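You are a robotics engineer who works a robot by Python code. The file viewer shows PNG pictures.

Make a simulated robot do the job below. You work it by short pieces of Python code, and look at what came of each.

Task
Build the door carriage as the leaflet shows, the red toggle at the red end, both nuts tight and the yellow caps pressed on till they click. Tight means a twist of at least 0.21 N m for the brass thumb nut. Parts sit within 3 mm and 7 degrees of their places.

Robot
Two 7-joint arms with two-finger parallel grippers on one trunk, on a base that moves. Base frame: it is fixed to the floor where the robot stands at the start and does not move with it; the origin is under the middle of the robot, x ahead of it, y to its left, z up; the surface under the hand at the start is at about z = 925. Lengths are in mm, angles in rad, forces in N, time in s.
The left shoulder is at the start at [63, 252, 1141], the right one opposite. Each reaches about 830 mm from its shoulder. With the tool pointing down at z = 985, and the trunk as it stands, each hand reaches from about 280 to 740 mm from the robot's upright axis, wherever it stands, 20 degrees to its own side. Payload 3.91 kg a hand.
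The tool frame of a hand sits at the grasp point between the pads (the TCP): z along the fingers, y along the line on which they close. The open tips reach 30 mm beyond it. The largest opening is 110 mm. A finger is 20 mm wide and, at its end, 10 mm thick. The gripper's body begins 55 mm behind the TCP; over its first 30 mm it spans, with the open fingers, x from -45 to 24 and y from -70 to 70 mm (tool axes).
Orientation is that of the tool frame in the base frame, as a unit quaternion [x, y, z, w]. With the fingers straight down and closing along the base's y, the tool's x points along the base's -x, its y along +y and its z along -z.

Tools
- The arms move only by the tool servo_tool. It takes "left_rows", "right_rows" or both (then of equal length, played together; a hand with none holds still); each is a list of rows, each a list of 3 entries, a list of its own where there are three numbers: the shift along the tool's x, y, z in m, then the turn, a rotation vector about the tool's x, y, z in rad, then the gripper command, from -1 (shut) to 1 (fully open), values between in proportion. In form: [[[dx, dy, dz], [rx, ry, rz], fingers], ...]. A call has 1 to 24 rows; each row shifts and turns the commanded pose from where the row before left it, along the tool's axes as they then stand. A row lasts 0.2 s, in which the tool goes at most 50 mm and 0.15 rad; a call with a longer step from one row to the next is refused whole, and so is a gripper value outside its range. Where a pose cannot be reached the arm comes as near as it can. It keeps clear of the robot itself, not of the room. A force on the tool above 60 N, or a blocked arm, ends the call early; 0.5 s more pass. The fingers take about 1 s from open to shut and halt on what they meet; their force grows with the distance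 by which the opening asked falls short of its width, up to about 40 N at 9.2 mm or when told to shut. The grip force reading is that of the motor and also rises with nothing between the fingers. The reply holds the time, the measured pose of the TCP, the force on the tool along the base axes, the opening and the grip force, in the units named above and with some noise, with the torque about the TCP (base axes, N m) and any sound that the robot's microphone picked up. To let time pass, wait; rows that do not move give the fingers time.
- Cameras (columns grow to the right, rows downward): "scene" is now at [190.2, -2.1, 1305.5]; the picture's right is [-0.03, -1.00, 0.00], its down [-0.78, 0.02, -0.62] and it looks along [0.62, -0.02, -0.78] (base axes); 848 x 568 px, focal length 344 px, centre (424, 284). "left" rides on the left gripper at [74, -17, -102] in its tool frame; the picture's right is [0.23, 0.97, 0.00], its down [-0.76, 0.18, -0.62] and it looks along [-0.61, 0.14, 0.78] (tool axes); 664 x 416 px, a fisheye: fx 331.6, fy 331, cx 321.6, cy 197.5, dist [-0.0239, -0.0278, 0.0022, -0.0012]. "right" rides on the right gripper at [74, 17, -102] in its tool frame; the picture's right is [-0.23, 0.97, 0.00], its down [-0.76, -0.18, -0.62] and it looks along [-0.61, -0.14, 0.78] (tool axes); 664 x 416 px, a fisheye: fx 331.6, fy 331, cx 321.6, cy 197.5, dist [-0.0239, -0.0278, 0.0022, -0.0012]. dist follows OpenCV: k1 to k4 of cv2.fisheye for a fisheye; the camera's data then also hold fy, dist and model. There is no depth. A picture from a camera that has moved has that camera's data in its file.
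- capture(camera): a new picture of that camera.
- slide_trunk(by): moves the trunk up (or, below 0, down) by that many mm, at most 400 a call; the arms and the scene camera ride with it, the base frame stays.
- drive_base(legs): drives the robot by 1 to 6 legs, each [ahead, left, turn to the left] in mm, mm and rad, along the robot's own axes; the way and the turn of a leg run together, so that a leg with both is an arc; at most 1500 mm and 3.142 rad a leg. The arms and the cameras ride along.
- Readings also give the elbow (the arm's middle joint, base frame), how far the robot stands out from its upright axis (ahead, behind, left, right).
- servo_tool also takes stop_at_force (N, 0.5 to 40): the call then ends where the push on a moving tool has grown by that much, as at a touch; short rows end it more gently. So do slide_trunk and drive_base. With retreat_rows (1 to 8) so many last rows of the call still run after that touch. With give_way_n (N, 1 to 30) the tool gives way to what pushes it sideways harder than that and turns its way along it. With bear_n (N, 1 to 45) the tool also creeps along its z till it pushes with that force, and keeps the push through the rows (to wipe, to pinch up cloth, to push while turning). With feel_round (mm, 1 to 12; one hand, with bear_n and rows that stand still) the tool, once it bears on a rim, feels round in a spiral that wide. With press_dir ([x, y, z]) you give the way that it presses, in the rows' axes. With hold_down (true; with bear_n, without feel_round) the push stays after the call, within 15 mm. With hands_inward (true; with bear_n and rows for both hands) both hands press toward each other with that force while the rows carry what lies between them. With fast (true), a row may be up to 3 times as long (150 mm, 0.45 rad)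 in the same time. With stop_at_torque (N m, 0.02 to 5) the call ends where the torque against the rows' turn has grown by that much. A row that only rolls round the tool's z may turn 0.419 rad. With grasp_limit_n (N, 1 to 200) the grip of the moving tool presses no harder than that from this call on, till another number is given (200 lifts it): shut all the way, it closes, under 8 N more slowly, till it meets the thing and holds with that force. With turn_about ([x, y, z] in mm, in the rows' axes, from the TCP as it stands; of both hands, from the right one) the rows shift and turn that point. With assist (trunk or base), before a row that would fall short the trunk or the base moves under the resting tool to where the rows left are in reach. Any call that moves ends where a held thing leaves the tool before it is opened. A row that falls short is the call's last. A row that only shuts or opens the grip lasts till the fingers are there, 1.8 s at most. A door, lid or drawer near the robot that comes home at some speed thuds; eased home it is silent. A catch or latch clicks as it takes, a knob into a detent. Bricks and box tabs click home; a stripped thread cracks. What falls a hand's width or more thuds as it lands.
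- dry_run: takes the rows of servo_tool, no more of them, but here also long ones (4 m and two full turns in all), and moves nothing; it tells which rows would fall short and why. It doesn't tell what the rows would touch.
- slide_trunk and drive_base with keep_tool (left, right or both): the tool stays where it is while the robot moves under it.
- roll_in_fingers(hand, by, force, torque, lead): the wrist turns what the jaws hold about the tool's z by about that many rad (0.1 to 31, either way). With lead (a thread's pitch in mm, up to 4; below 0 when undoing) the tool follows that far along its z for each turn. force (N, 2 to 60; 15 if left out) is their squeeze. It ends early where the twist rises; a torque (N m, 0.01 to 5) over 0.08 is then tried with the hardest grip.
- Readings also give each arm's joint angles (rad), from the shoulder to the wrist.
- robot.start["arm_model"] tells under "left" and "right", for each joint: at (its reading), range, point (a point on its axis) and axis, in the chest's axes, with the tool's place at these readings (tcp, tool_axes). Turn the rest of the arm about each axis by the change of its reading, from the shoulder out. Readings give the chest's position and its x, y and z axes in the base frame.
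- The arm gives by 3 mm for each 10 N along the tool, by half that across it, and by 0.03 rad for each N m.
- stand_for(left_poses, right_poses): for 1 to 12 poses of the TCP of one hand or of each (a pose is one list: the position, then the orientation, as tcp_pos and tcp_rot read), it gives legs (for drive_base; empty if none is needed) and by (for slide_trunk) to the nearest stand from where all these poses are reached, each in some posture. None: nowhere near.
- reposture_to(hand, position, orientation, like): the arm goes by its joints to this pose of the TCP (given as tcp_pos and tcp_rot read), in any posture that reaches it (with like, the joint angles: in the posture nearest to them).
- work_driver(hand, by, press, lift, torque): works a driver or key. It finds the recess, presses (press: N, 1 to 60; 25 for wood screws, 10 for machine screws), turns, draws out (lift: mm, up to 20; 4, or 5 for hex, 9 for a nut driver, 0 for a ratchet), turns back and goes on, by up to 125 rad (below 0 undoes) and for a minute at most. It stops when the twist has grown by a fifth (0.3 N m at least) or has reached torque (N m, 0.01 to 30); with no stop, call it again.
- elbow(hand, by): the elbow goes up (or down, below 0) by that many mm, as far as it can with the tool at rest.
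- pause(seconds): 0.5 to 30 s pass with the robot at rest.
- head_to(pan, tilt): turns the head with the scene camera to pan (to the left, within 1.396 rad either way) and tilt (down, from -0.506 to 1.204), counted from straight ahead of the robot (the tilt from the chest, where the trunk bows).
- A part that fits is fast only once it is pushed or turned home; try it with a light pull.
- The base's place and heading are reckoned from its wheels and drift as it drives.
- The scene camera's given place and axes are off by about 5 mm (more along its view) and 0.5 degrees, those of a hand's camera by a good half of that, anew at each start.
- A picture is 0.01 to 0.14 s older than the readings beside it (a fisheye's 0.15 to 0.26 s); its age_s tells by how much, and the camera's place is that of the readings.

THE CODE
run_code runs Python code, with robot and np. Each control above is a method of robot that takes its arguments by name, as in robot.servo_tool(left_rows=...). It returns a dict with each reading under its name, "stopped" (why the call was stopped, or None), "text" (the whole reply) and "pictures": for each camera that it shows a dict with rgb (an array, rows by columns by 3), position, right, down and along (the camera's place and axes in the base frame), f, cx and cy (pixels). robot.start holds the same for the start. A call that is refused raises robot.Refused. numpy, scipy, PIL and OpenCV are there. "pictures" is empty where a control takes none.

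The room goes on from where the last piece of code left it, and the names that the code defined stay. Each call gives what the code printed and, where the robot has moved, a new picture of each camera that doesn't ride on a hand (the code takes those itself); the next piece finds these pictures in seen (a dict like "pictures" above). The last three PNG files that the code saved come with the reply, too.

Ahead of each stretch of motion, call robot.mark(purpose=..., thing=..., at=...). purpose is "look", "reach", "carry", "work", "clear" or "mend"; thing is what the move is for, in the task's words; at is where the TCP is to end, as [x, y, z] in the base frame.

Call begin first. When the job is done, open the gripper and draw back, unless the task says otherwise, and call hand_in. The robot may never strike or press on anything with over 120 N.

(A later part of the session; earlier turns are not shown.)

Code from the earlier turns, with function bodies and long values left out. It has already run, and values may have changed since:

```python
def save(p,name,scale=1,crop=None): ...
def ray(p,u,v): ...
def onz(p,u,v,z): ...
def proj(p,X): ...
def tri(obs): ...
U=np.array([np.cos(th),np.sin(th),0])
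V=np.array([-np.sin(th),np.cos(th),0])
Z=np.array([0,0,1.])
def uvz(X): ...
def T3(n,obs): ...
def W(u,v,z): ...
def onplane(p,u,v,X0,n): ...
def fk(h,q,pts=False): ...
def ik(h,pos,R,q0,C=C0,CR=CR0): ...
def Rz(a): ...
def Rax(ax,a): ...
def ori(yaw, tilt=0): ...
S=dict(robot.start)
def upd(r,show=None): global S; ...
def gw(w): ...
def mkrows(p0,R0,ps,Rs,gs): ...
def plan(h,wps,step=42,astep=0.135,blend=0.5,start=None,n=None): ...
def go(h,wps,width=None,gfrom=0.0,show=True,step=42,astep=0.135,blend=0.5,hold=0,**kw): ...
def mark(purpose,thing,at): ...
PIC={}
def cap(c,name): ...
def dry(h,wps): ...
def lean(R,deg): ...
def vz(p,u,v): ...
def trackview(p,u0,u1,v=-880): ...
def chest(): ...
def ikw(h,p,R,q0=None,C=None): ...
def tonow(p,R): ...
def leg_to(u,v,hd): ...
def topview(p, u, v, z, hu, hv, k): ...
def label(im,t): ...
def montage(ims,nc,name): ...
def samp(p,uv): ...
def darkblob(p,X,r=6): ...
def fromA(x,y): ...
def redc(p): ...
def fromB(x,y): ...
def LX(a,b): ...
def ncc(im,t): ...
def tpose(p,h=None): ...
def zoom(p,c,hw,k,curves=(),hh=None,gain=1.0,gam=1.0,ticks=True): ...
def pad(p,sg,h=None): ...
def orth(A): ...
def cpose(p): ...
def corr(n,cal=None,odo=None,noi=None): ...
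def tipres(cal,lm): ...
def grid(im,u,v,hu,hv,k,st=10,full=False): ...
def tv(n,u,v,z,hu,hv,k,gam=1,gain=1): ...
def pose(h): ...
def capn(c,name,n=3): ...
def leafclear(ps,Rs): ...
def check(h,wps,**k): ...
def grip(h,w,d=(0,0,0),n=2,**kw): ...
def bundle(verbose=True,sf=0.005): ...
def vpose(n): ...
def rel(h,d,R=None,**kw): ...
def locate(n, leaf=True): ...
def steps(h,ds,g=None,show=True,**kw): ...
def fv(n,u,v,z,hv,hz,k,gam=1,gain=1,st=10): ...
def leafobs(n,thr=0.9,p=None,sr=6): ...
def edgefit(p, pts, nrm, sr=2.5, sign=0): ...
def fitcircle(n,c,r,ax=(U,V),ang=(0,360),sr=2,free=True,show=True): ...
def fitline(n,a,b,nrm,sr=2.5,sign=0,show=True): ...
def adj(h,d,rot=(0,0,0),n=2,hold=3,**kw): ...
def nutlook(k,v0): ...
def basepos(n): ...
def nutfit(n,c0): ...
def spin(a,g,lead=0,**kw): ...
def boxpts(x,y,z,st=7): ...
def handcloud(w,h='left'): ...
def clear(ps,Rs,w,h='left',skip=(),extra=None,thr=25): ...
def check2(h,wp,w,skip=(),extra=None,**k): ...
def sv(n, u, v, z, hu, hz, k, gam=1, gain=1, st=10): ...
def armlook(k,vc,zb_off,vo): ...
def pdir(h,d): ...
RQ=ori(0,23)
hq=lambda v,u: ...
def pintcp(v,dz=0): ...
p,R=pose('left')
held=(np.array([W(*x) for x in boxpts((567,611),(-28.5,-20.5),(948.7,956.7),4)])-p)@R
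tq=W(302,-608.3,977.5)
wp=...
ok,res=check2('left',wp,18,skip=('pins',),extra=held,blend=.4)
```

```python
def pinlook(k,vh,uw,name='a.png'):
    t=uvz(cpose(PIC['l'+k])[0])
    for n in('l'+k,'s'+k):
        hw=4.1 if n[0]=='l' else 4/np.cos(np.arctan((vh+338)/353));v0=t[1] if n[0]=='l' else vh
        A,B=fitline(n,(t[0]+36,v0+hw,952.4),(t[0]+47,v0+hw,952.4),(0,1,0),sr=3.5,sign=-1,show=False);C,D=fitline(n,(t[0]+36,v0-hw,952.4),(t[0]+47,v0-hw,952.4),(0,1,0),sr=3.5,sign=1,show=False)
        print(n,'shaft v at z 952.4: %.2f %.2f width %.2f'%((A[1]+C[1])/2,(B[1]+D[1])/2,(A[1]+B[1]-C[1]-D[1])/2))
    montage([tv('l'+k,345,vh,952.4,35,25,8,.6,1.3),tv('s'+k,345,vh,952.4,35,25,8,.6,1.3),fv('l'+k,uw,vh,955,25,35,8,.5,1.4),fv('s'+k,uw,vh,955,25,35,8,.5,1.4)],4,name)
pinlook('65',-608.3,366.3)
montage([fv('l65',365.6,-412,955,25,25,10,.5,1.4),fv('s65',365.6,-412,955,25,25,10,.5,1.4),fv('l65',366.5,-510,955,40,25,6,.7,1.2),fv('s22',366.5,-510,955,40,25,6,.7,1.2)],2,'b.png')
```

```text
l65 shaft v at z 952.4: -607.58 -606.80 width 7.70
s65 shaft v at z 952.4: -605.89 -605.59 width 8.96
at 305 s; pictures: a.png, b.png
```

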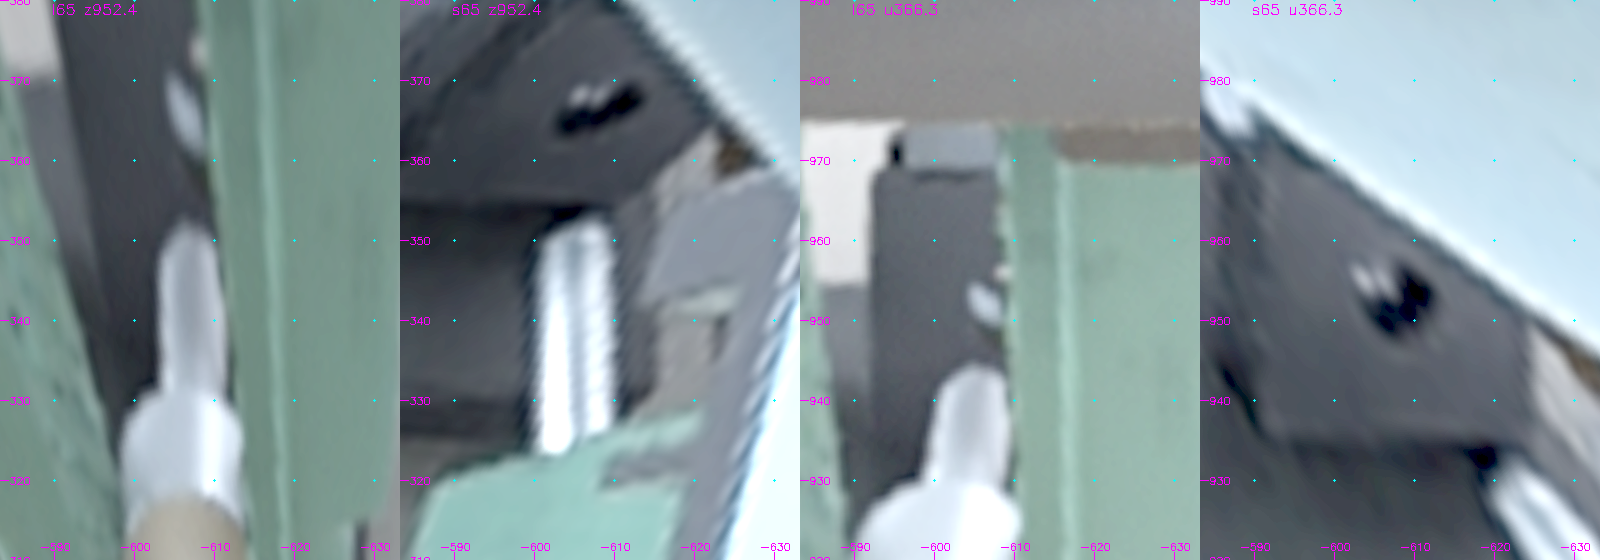

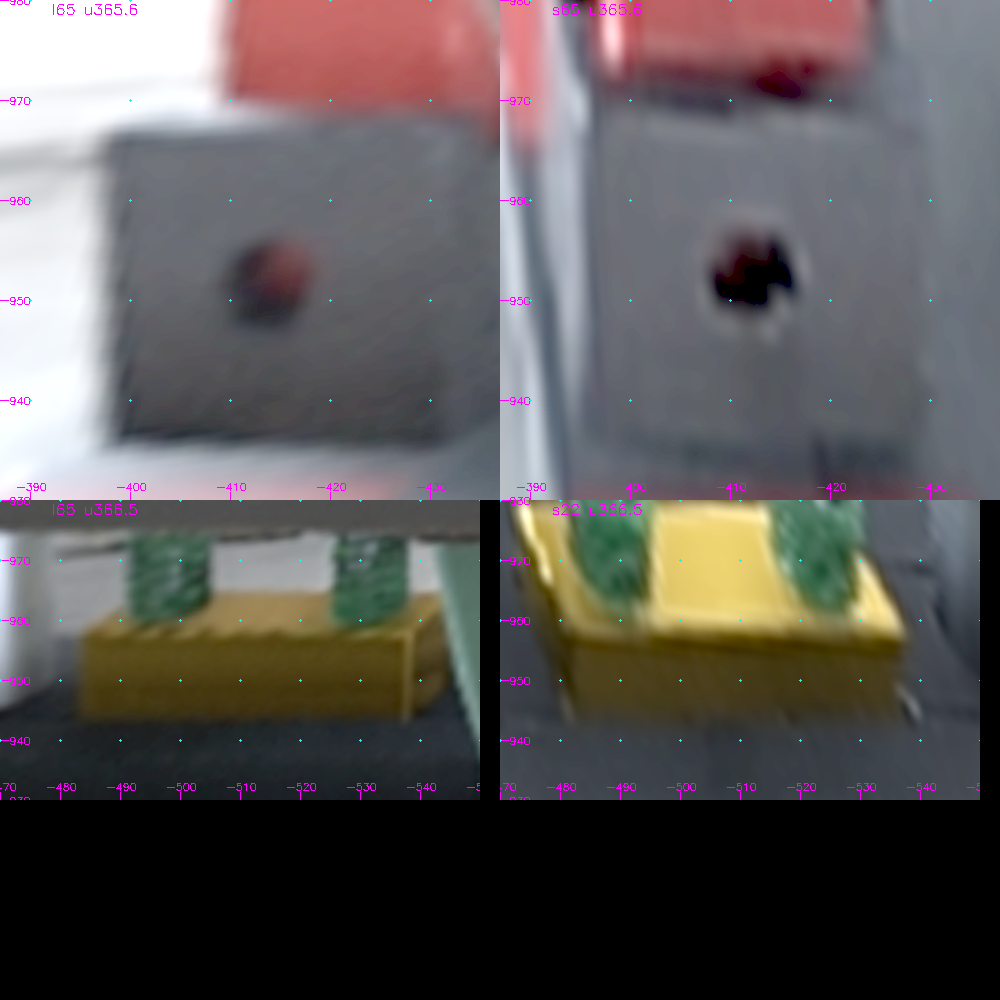

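```python
steps('left',[(4,-1.5,1.0),(5,-0.5,0.3),(3,0,0)]+[(0,0,0)]*3)
l66=capn('left','l66');s66=capn('scene','s66');t=locate('l66');pinlook('66',-608.3,366.3)
fitcircle('l66',(t[0]+9.7,t[1],t[2]-24.7),8.6);fitline('l66',(366.3,-592,956),(366.3,-592,966),(0,1,0));fitcircle('l66',(365.6,-413,952),4.5)
fitline('l65',(366.3,-592,956),(366.3,-592,966),(0,1,0));fitcircle('l65',(365.6,-413,952),4.5)
```

```text
left uvz [ 315.744 -607.469  977.8  ] F [ 0.292 -0.644  0.5  ] M [ 0.013  0.006 -0.02 ] w 16.5 g 39.6
  t 305.8 stopped None ["left joints allow a turn about the tool's z of: [2.793, -0.873]", 'stops so far: 1']
  at [ 314.34  -608.915  977.408] moved [14.787 -2.107  2.168]
l66 0 marks; tool [ 314.34  -608.915  977.408] given [ 314.34  -608.915  977.408]
l66 shaft v at z 952.4: -609.23 -608.72 width 7.77
s66 shaft v at z 952.4: -609.83 -610.25 width 8.02
l66 circle [ 324.85 -609.87  952.71] r 10.41 res 0.17
l66 line [ 366.3  -591.11  956.  ] [ 366.3  -591.06  966.  ] res 0.03
l66 circle [ 365.83 -412.83  952.  ] r 2.53 res 0.17
l65 line [ 366.3  -591.67  956.  ] [ 366.3  -591.89  966.  ] res 0.05
l65 circle [ 366.1  -413.19  952.  ] r 3.11 res 0.18
at 306 s; pictures: scene, a.png
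```

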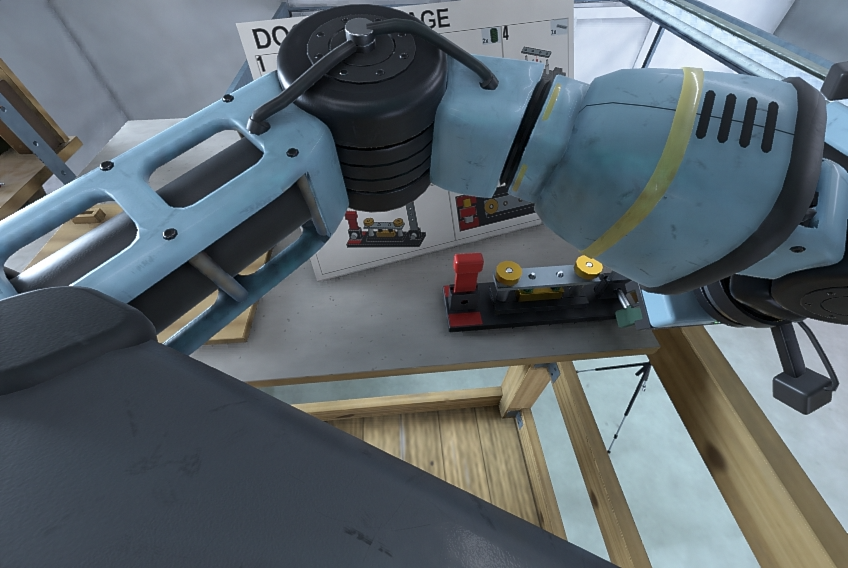

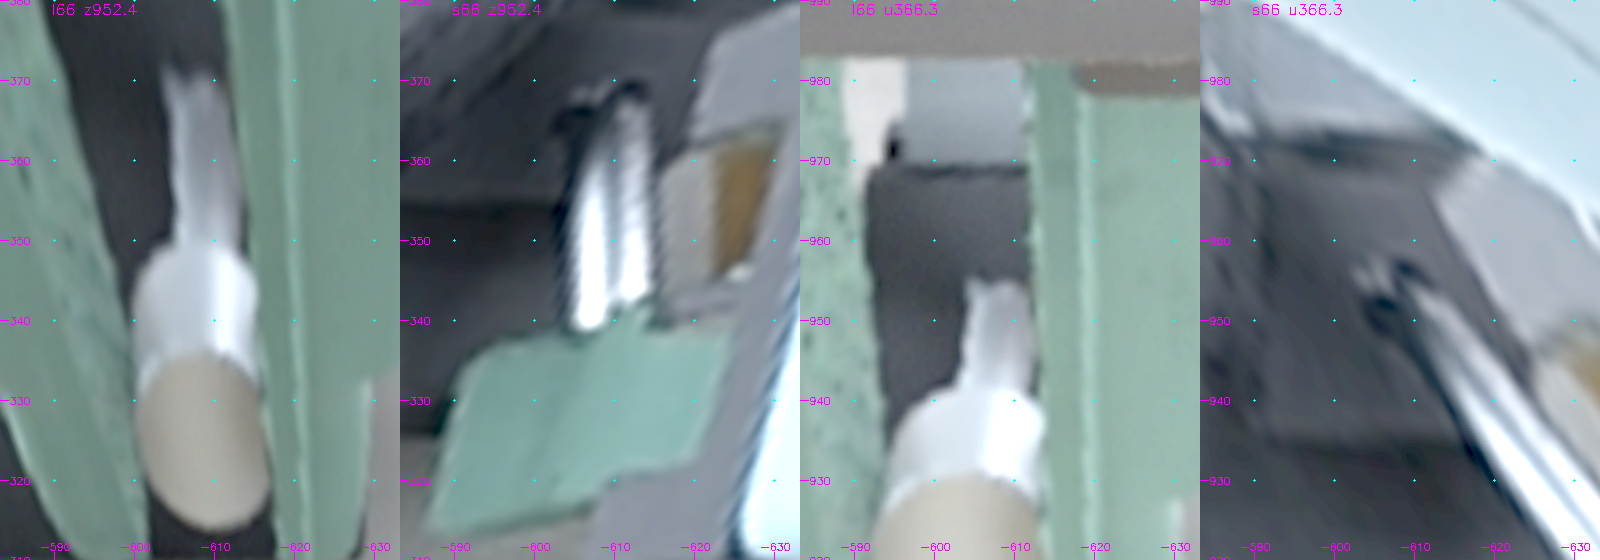

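```python
p,R=pose('left');mark('work','first pin',p+31*U)
steps('left',[(0.3,0.3,-0.5)]+[(1.5,0,0)]*4+[(2,0,0)]*11+[(1.2,0,0)]*5,stop_at_force=5)
upd(robot.pause(seconds=0.5),['left'])
l67=capn('left','l67');s67=capn('scene','s67');t=locate('l67');basepos('s67')
montage([tv('l67',365,-608,952.4,35,25,8,.6,1.3),tv('s67',365,-608,952.4,35,25,8,.6,1.3),zoom(l67,(310,165),55,5,gam=.7)],3,'a.png')
```

```text
left uvz [ 345.331 -608.348  980.1  ] F [-2.386  1.325 -0.1  ] M [-0.01   0.057 -0.02 ] w 16.5 g 40.1
  t 310.6 stopped stopped in row 21 (left hand): the force on the tool changed by as much as was asked; the commanded pose now lies on the row's line, as far along as the tool got ["left joints allow a turn about the tool's z of: [4.887, -1.047]", 'stops so far: 1', "stopped in row 21 (left hand): the force on the tool changed by as much as was asked; the commanded pose now lies on the row's line, as far along as the tool got"]
  at [ 345.09  -608.238  978.127] moved [30.75   0.678  0.719]
left uvz [ 345.238 -608.313  979.9  ] F [-2.095 -0.173 -0.7  ] M [0.009 0.082 0.   ] w 16.5 g 40.5
  t 311.1 stopped None ['stops so far: 1']
l67 1 marks; tool [ 344.878 -608.672  977.375] given [ 345.06  -608.696  978.419]
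base front edge u 334.23 334.81 red edge v -432.84
at 311 s; pictures: scene, a.png
```

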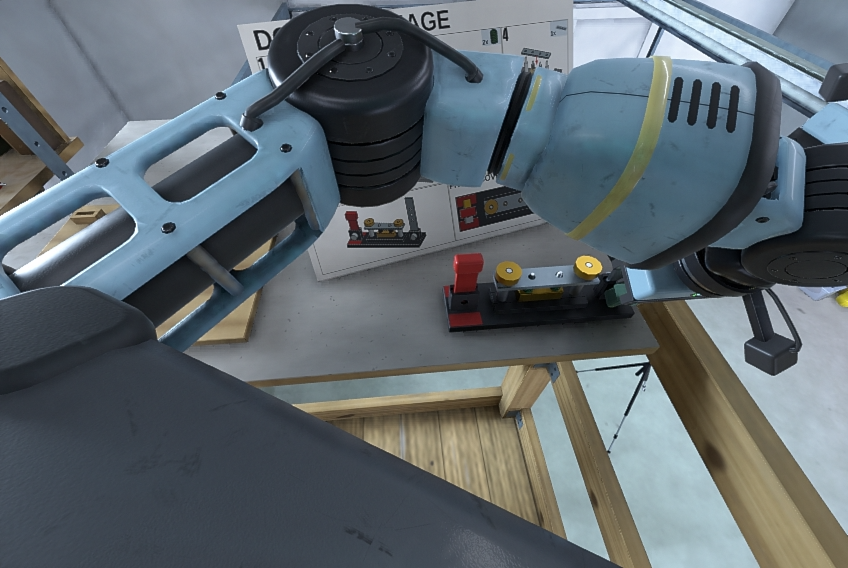

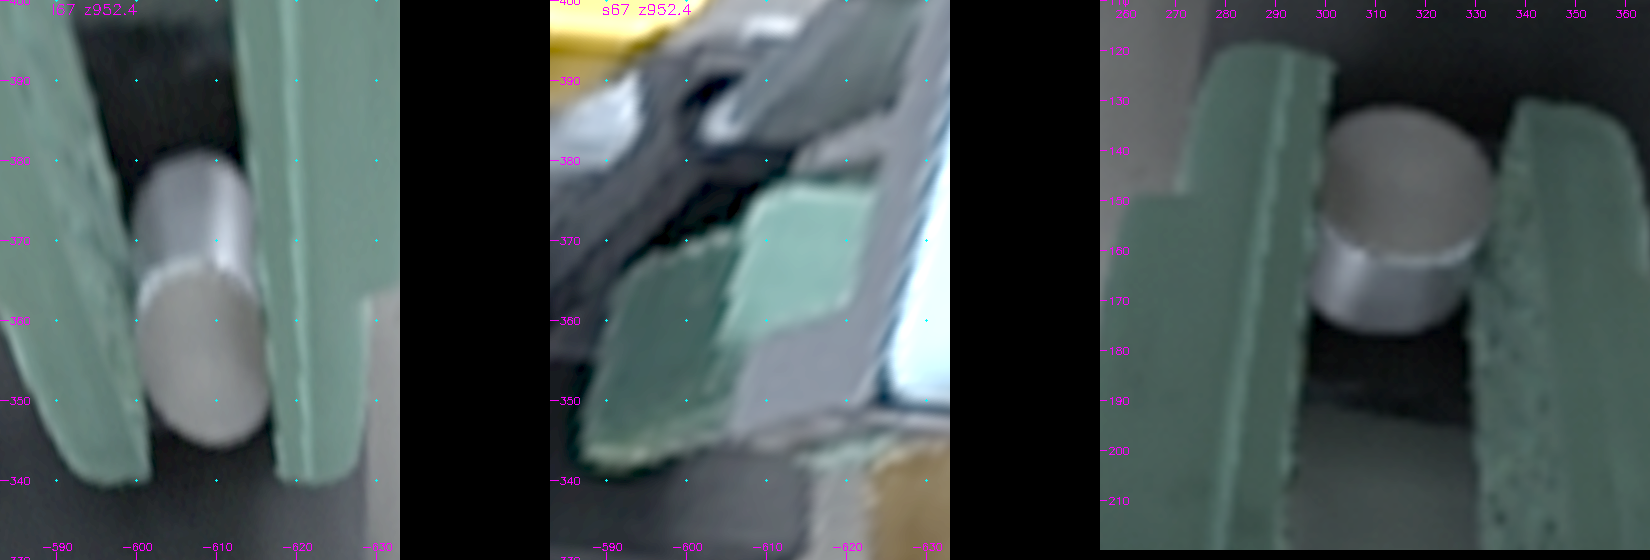

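```python
r=steps('left',[(0,0,0)]*5,bear_n=8,press_dir=pdir('left',(1,0,0)));print(uvz(S['left_mean force']))
r=steps('left',[(-0.5,0,0)]*4+[(0,0,0)]*3,stop_at_force=8);print(uvz(S['left_mean force']))
l68=capn('left','l68');s68=capn('scene','s68');basepos('s68')
montage([zoom(PIC[n],(310,165),55,5,gam=.6) for n in('l67','l68')],3,'a.png')
```

```text
left uvz [ 345.331 -608.348  980.1  ] F [-7.254  2.303 -1.6  ] M [0.024 0.119 0.08 ] w 16.5 g 39.7
  t 312.3 stopped None ["left joints allow a turn about the tool's z of: [4.887, -1.047]", 'stops so far: 1']
  at [ 343.542 -608.92   978.635] moved [-1.518 -0.224  0.216]
[-6.11   1.595 -0.87 ]
left uvz [ 345.308 -608.126  980.   ] F [-4.516  1.059 -0.6  ] M [0.039 0.103 0.07 ] w 16.5 g 40.4
  t 313.9 stopped None ["left joints allow a turn about the tool's z of: [4.887, -1.047]", 'stops so far: 1']
  at [ 344.186 -608.814  977.646] moved [ 0.644  0.107 -0.989]
[-4.697  1.234 -0.42 ]
base front edge u 334.26 334.85 red edge v -432.89
at 314 s; pictures: scene, a.png
```

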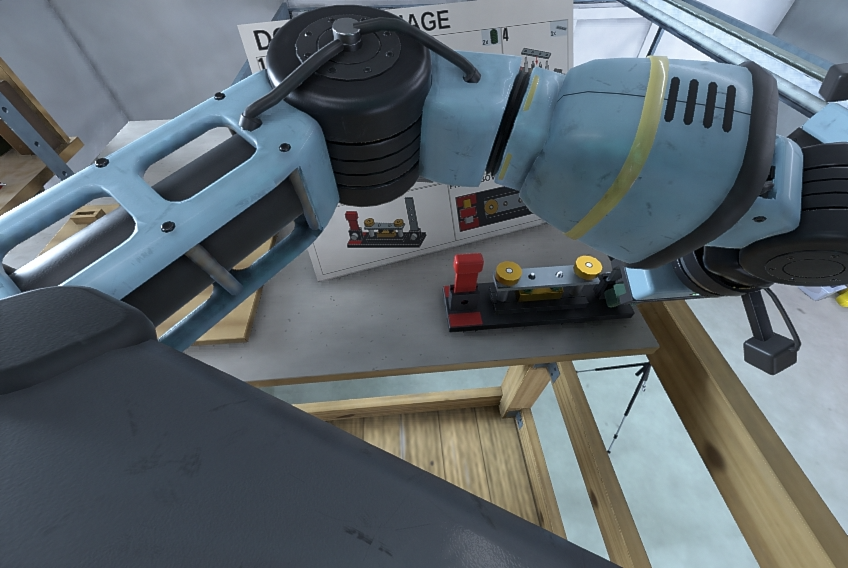

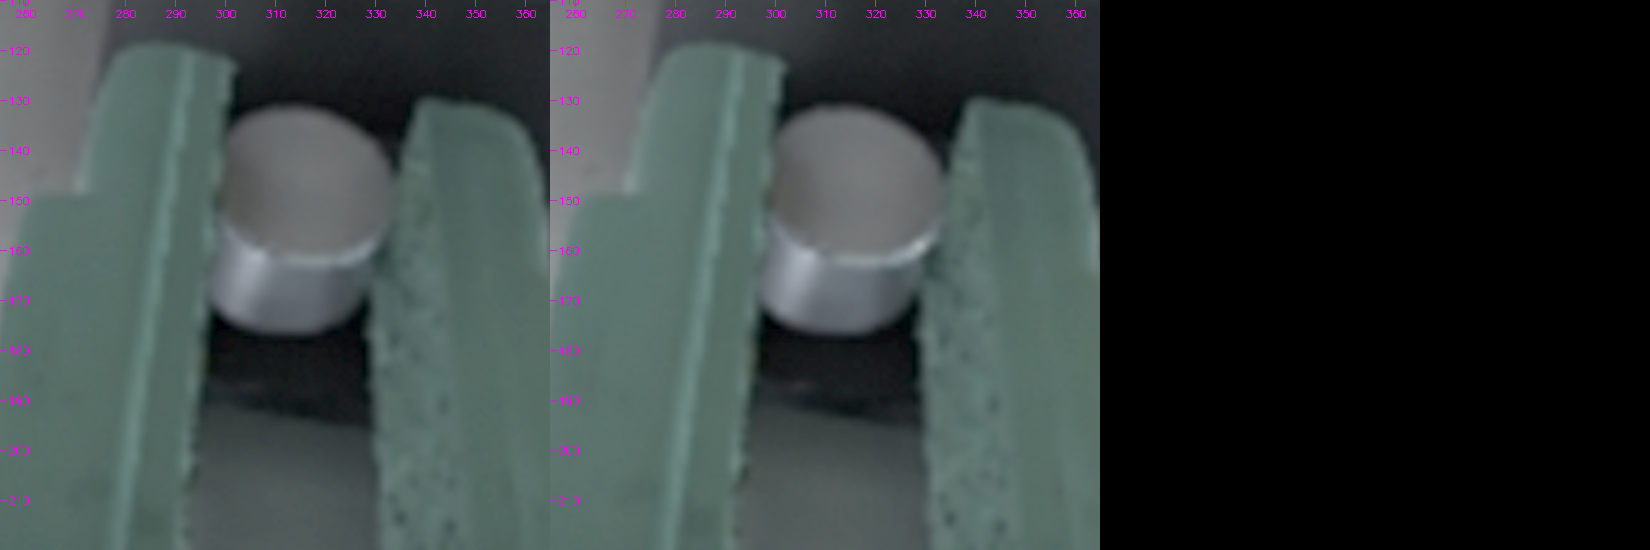

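```python
for i in range(3):
    r=steps('left',[(-1.5,0,0)]+[(0,0,0)]*3,stop_at_force=12);F=uvz(S['left_mean force']);print(F)
    if F[0]>2.5 or uvz(S['left_tcp_pos'])[0]<343.8: break
l69=capn('left','l69');s69=capn('scene','s69');basepos('s69')
montage([zoom(PIC[n],(310,165),55,5,gam=.6) for n in('l68','l69')]+[zoom(PIC[n],(615,290),22,12.5,gam=.6) for n in('s68','s69')],2,'a.png')
```

```text
left uvz [ 345.308 -608.126  980.   ] F [-2.528  0.097 -0.5  ] M [-0.005  0.044  0.01 ] w 16.5 g 40.1
  t 314.9 stopped None ["left joints allow a turn about the tool's z of: [4.887, -1.047]", 'stops so far: 1']
  at [ 344.112 -608.752  977.529] moved [-0.074  0.061 -0.117]
[-2.588  0.675 -0.43 ]
left uvz [ 344.78 -609.53  980.2 ] F [-0.023  0.222 -1.5  ] M [ 0.018  0.047 -0.01 ] w 16.5 g 40.3
  t 315.9 stopped None ["left joints allow a turn about the tool's z of: [4.887, -1.047]", 'stops so far: 1']
  at [ 343.105 -608.162  977.399] moved [-1.007  0.59  -0.13 ]
[ 0.233 -0.12  -2.53 ]
left uvz [ 341.375 -608.355  980.3  ] F [-0.655  0.247 -0.7  ] M [ 0.026  0.012 -0.02 ] w 16.5 g 40.5
  t 316.9 stopped None ["left joints allow a turn about the tool's z of: [4.887, -1.047]", 'stops so far: 1']
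  at [ 342.61  -610.053  978.619] moved [-0.495 -1.891  1.221]
[ 0.661  0.082 -0.41 ]
base front edge u 334.17 334.79 red edge v -432.85
at 317 s; pictures: scene, a.png
```

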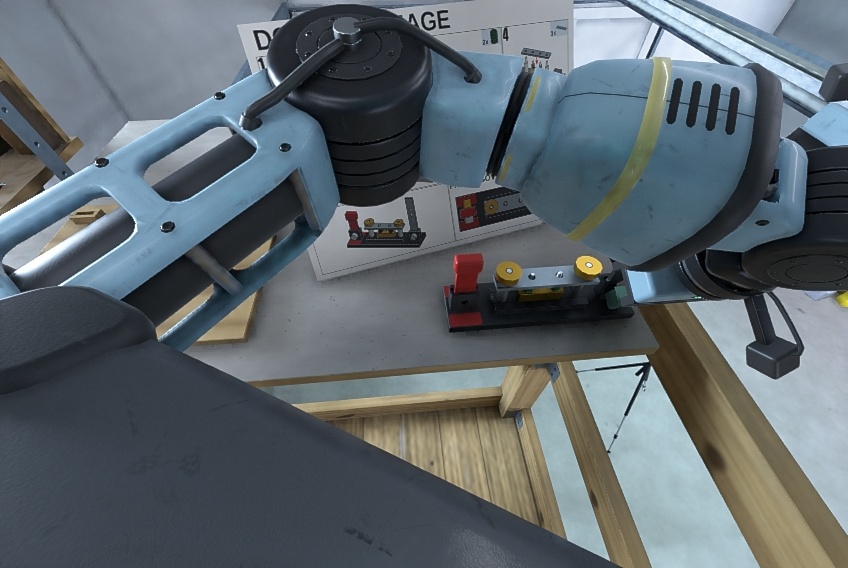

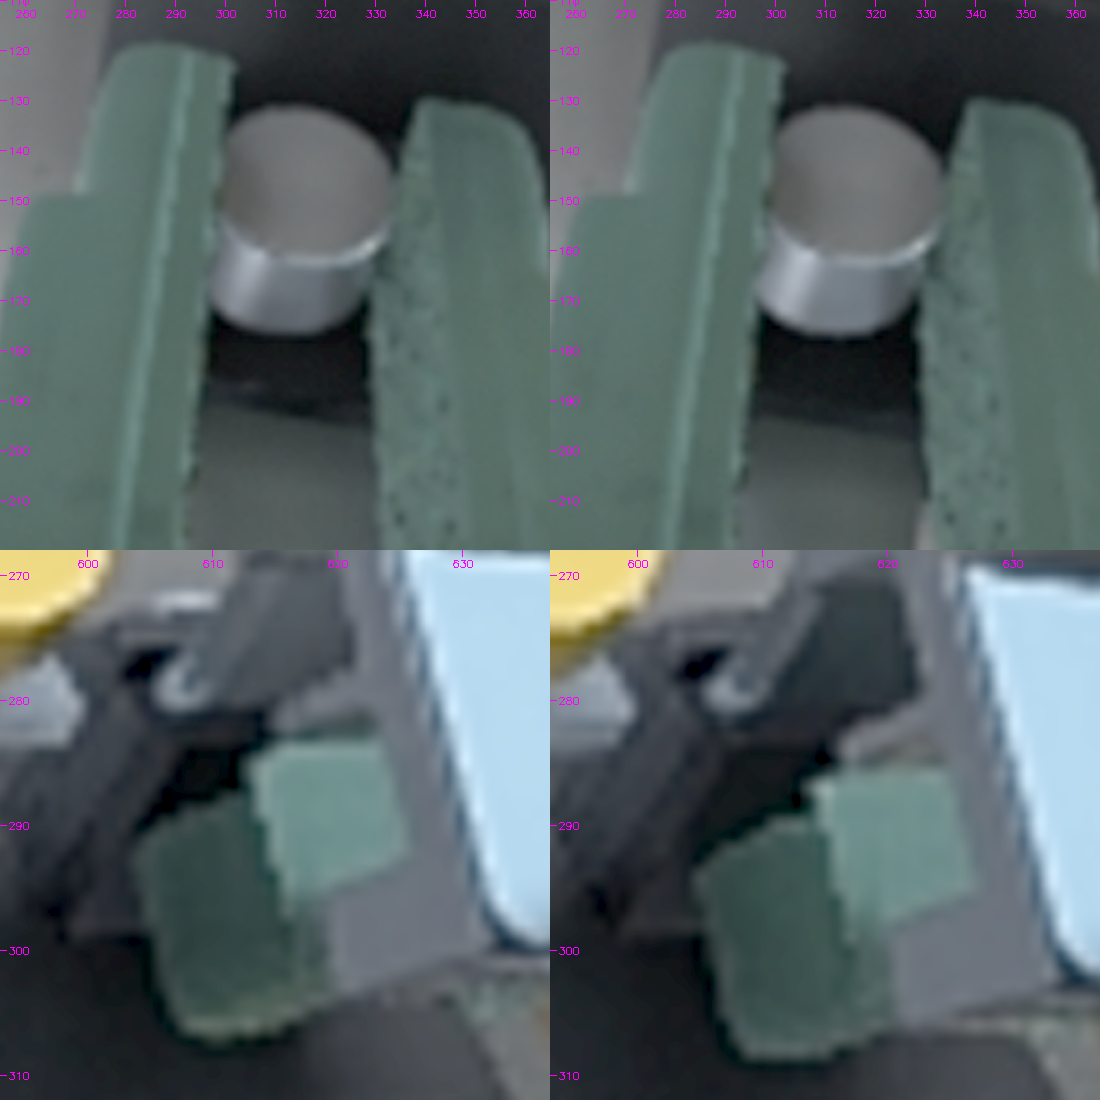

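```python
p,R=pose('left');print(uvz(p))
mark('work','pin',W(345.5,-608.5,977.8))
r=steps('left',[(1.0,0,0)]*9,stop_at_force=3.5)
capn('left','l70');capn('scene','s70')
montage([PIC['l70']['rgb'],PIC['s70']['rgb']],2,'a.png')
montage([tv('l70',360,-608,952.4,45,30,7,.6,1.3),tv('s70',360,-608,952.4,45,30,7,.6,1.3)],2,'b.png')
```

```text
[ 342.61  -610.053  978.619]
left uvz [ 345.143 -609.132  978.5  ] F [-0.035 -0.094 -0.6  ] M [-0.014  0.048  0.04 ] w 16.5 g 40.0
  t 318.6 stopped stopped in row 6 (left hand): the force on the tool changed by as much as was asked; the commanded pose now lies on the row's line, as far along as the tool got ["left joints allow a turn about the tool's z of: [4.887, -1.047]", 'stops so far: 1', "stopped in row 6 (left hand): the force on the tool changed by as much as was asked; the commanded pose now lies on the row's line, as far along as the tool got"]
  at [ 343.949 -608.943  978.709] moved [1.339 1.11  0.089]
at 319 s; pictures: scene, a.png, b.png
```

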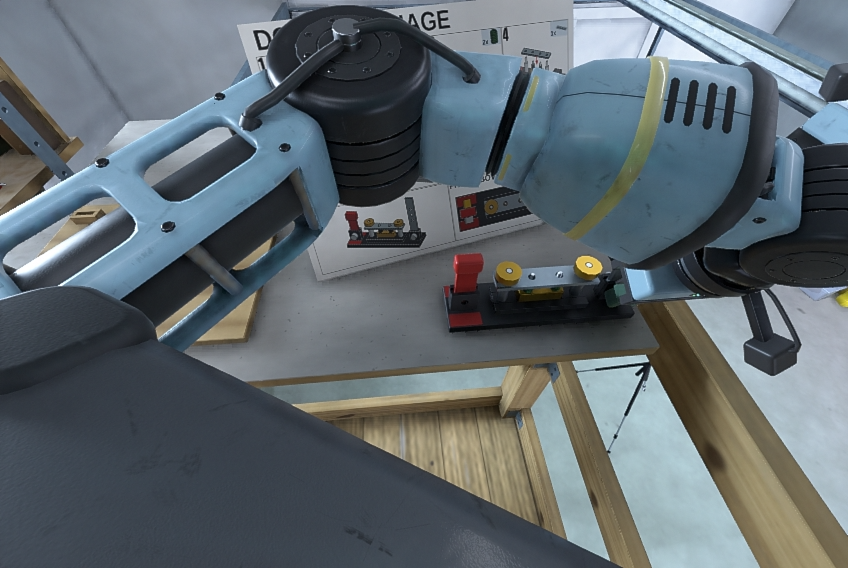

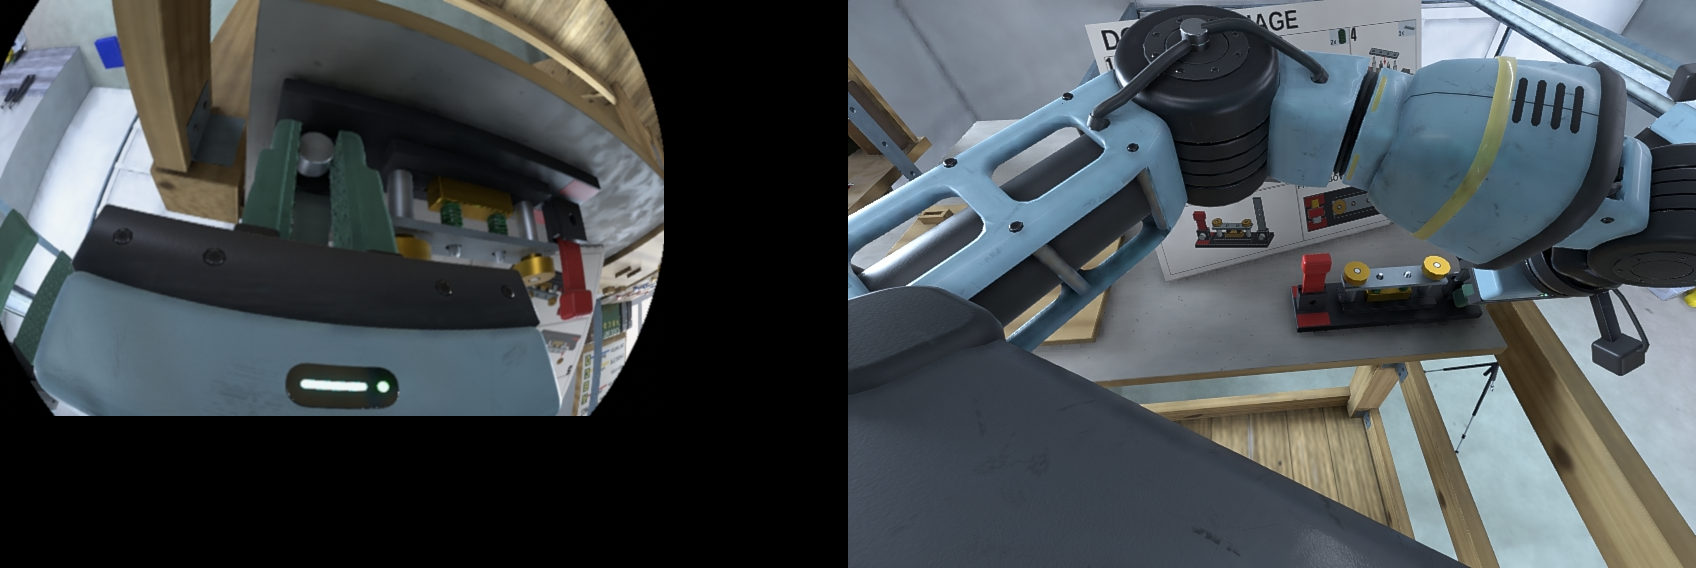

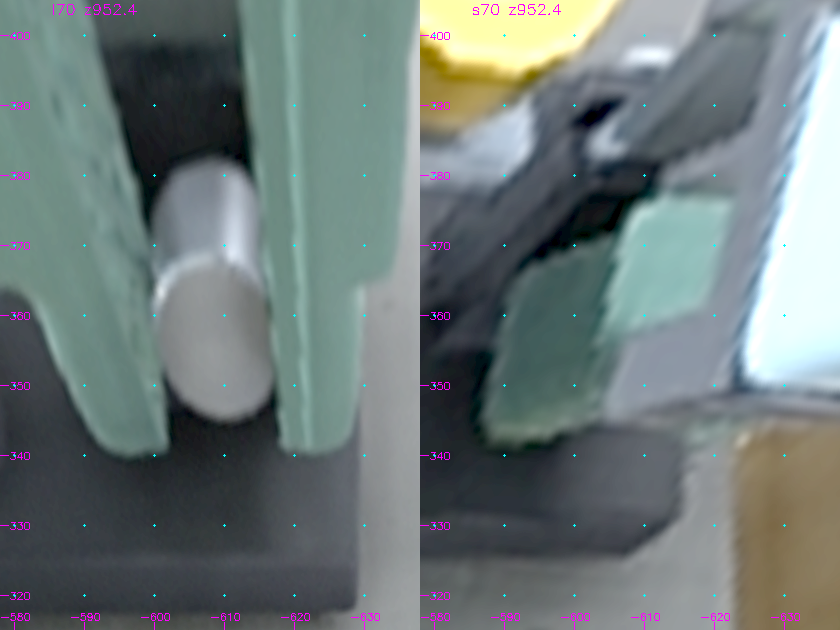

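```python
v2=-87.3
p,R=pose('left')
wp=[(p+W(-38,0,6),None),(W(290,-520,1005),ori(-2,19)),(W(292,-390,1010),ori(-3,14)),(W(345,-275,1020),ori(-6,0)),(W(425,-100,1025),ori(-3,2)),(pintcp(v2,34)+W(-14,0,0),RQ),(pintcp(v2,7),RQ)]
print(uvz(pintcp(v2,7)))
check2('left',wp,30)
```

```text
[563.634 -87.3   986.942]
  clearances {'finger-pins': (0.0, 20.0), 'finger-clevR': (1.2, 0.0), 'finger-stack': (6.3, 0.0), 'finger-arm': (7.4, 0.0), 'body-arm': (7.9, 0.0), 'finger-base': (11.1, 0.0), 'finger-tray': (18.4, 20.0), 'finger-table': (21.1, 0.0), 'body-leaflet': (21.1, 20.0)}
  20 rows every row is in reach
at 319 s; pictures: scene
```

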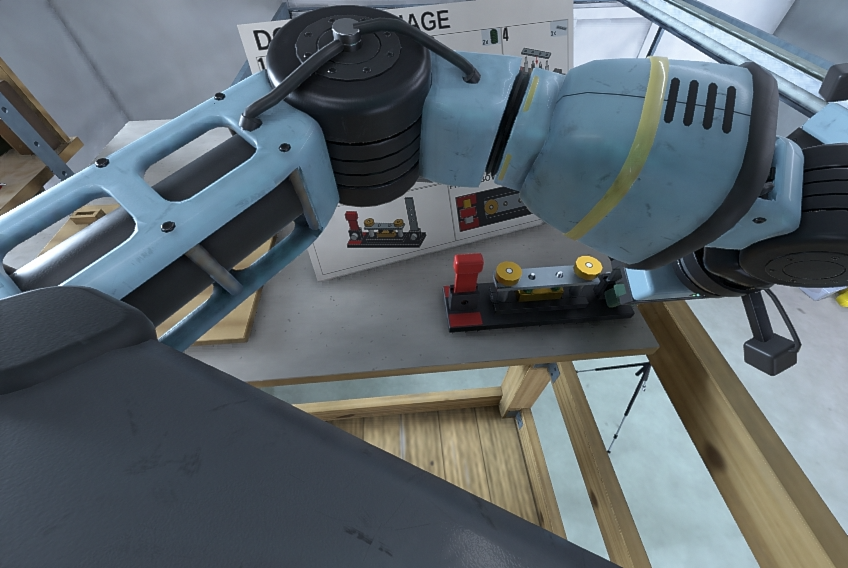

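```python
p,R=pose('left')
mark('clear','pin',p+W(-38,0,6))
grip('left',30,n=1)
go('left',[(p+W(-38,0,6),None)])
mark('reach','second pin',pintcp(v2,7))
go('left',wp[1:-1]+[(pintcp(v2,9),RQ)],hold=3)
capn('left','l71');capn('scene','s71');locate('l71')
montage([PIC['l71']['rgb'],tv('l71',580,v2,953,35,30,7,.7,1.2),tv('s71',365,-608,952.4,45,35,6,.6,1.3)],3,'a.png')
```

```text
left uvz [ 345.014 -609.191  979.4  ] F [ 0.854 -0.001  0.1  ] M [ 0.028 -0.011  0.   ] w 30.5 g 0.0
  t 319.1 stopped None ["left joints allow a turn about the tool's z of: [4.887, -1.047]", 'stops so far: 1']
left uvz [ 306.999 -609.413  985.4  ] F [-0.807  0.411 -0.6  ] M [0.007 0.019 0.04 ] w 30.5 g 0.1
  t 320.1 stopped None ["left joints allow a turn about the tool's z of: [1.745, -0.873]", 'stops so far: 1']
  rows 3 err [ 0.33  -0.707 -1.571] [ 0.029 -0.135  0.068]
left uvz [563.928 -86.075 992.7  ] F [ 0.678 -0.469  0.9  ] M [-0.014 -0.037  0.03 ] w 30.5 g 0.3
  t 324.5 stopped None ["left joints allow a turn about the tool's z of: [4.014, -1.745]", 'stops so far: 1']
  rows 22 err [-1.712  0.091  4.593] [0.224 0.254 0.134]
l71 0 marks; tool [561.922 -87.209 993.535] given [561.922 -87.209 993.535]
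at 325 s; pictures: scene, a.png
```

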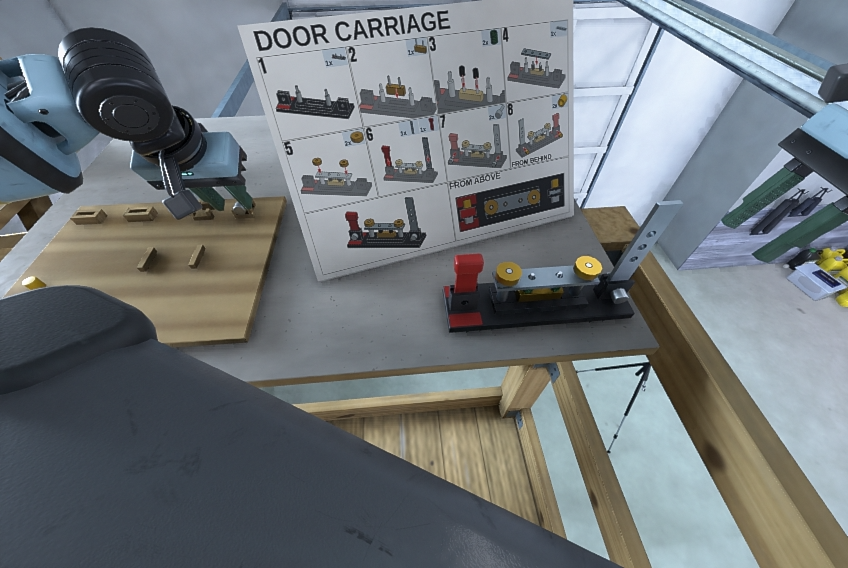

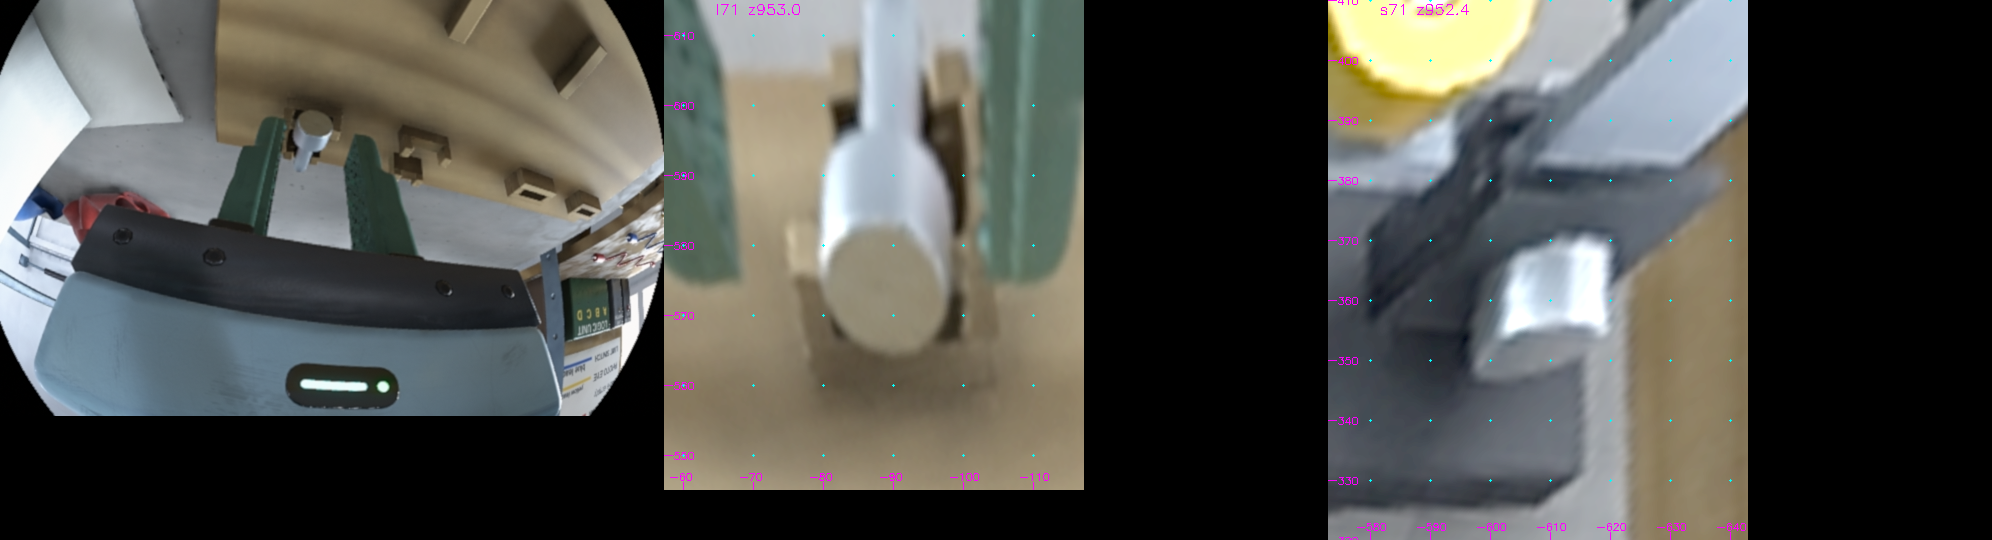

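```python
for k in range(55,72):
    n='l%d'%k
    if n in PIC: print(n,uvz(cpose(PIC[n])[0]))
c,r_=fitcircle('l71',(574,-89,953),8.8,ax=(V,Z),sr=2.5)
t,R=cpose(PIC['l71']);print('rel',uvz(c-t),R.T@(c-t))
A,B=fitline('l71',(598,-85.3,953),(612,-85.5,953),(0,1,0),sr=3,show=True);C,D=fitline('l71',(598,-93.8,953),(612,-94,953),(0,1,0),sr=3,show=True)
montage([tv('l71',595,-88,953,40,30,8,.7,1.2),fv('l71',574,-88,953,25,25,8,.7,1.2),tv('s71',595,-88,953,40,30,8,.7,1.2)],3,'a.png')
```

```text
l55 [ 377.398 -409.92  1070.208]
l56 [ 375.368 -406.724 1065.838]
l57 [ 373.37  -410.237 1063.073]
l58 [ 375.199 -408.713 1046.133]
l59 [ 374.597 -408.263 1029.964]
l60 [561.395 -22.427 986.256]
l61 [565.649 -24.897 980.991]
l62 [565.749 -24.938 981.201]
l63 [557.281 -24.063 977.323]
l64 [557.271 -24.201 977.453]
l65 [ 299.552 -606.808  975.239]
l66 [ 314.34  -608.915  977.408]
l67 [ 345.06  -608.696  978.419]
l68 [ 344.186 -608.814  977.646]
l69 [ 342.61  -610.053  978.619]
l70 [ 343.949 -608.943  978.709]
l71 [561.922 -87.209 993.535]
l71 circle [574.   -89.05 952.31] r 8.65 res 0.14
rel [ 12.078  -1.845 -41.229] [ 4.804 -2.034 42.684]
l71 line [598.   -85.39 953.  ] [612.   -85.77 953.  ] res 0.07
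l71 line [598.   -93.87 953.  ] [612.   -93.28 953.  ] res 0.07
at 325 s; pictures: a.png
```

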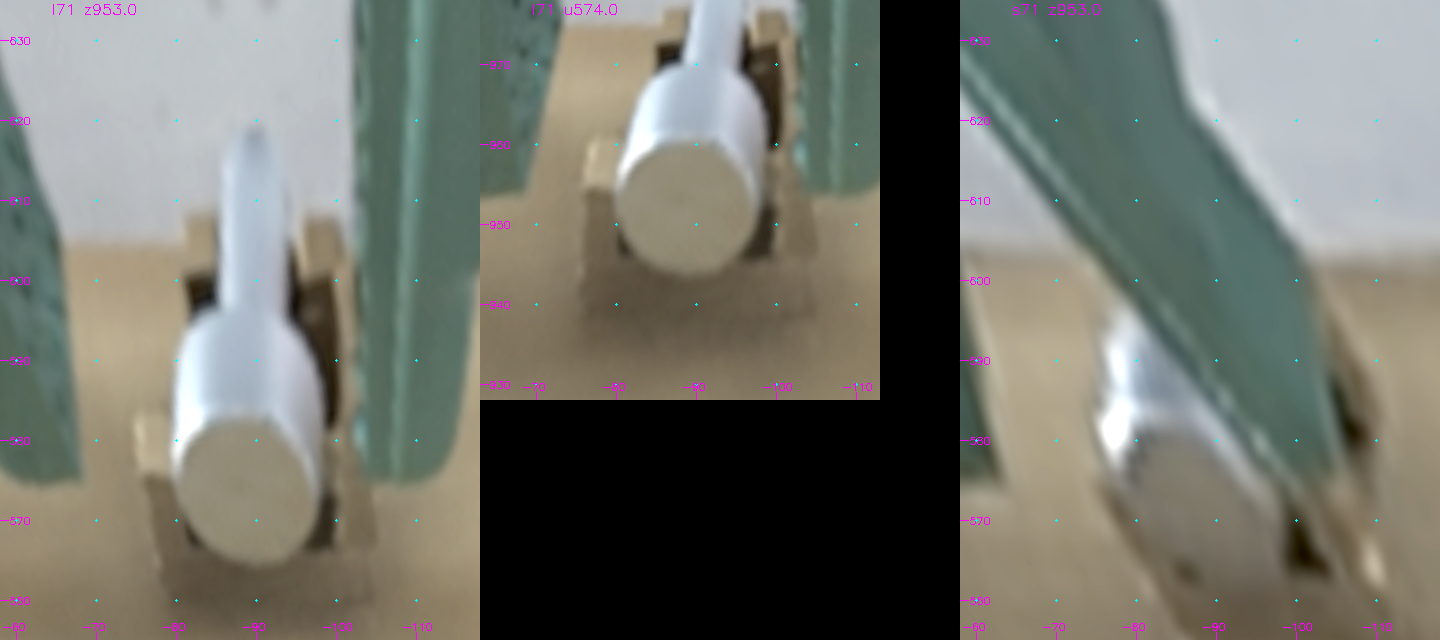

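```python
c0,_=fitcircle('l61',(574,-24.5,953),8.7,ax=(V,Z),sr=2.5);print('first pick rel',uvz(c0-cpose(PIC['l61'])[0]))
mark('reach','second pin',W(565,-89,981))
r=steps('left',[(2.2,-2.0,-5)]+[(0,0,-1.2)]*10,g=gw(23),stop_at_force=3)
upd(robot.pause(seconds=0.5))
capn('left','l72')
c,r_=fitcircle('l72',(574,-89,953),8.7,ax=(V,Z),sr=2.5);t,R=cpose(PIC['l72']);print(uvz(t),'rel',uvz(c-t))
montage([zoom(PIC['l72'],(315,150),60,6),zoom(PIC['l61'],(315,150),60,6)],2,'a.png')
```

```text
l61 circle [574.   -24.08 954.16] r 8.16 res 0.11
first pick rel [  8.351   0.816 -26.831]
left uvz [565.657 -88.008 981.8  ] F [ 0.913 -0.13  -0.2  ] M [-0.016 -0.015  0.   ] w 22.5 g 0.0
  t 326.8 stopped stopped in row 9 (left hand): the force on the tool changed by as much as was asked; the commanded pose now lies on the row's line, as far along as the tool got ["left joints allow a turn about the tool's z of: [4.014, -1.745]", 'stops so far: 1', "stopped in row 9 (left hand): the force on the tool changed by as much as was asked; the commanded pose now lies on the row's line, as far along as the tool got"]
  at [563.779 -86.891 980.728] moved [  1.857   0.318 -12.807]
l72 circle [574.   -86.27 950.92] r 8.58 res 0.12
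[563.864 -86.911 980.718] rel [ 10.136   0.637 -29.798]
at 327 s; pictures: scene, a.png
```

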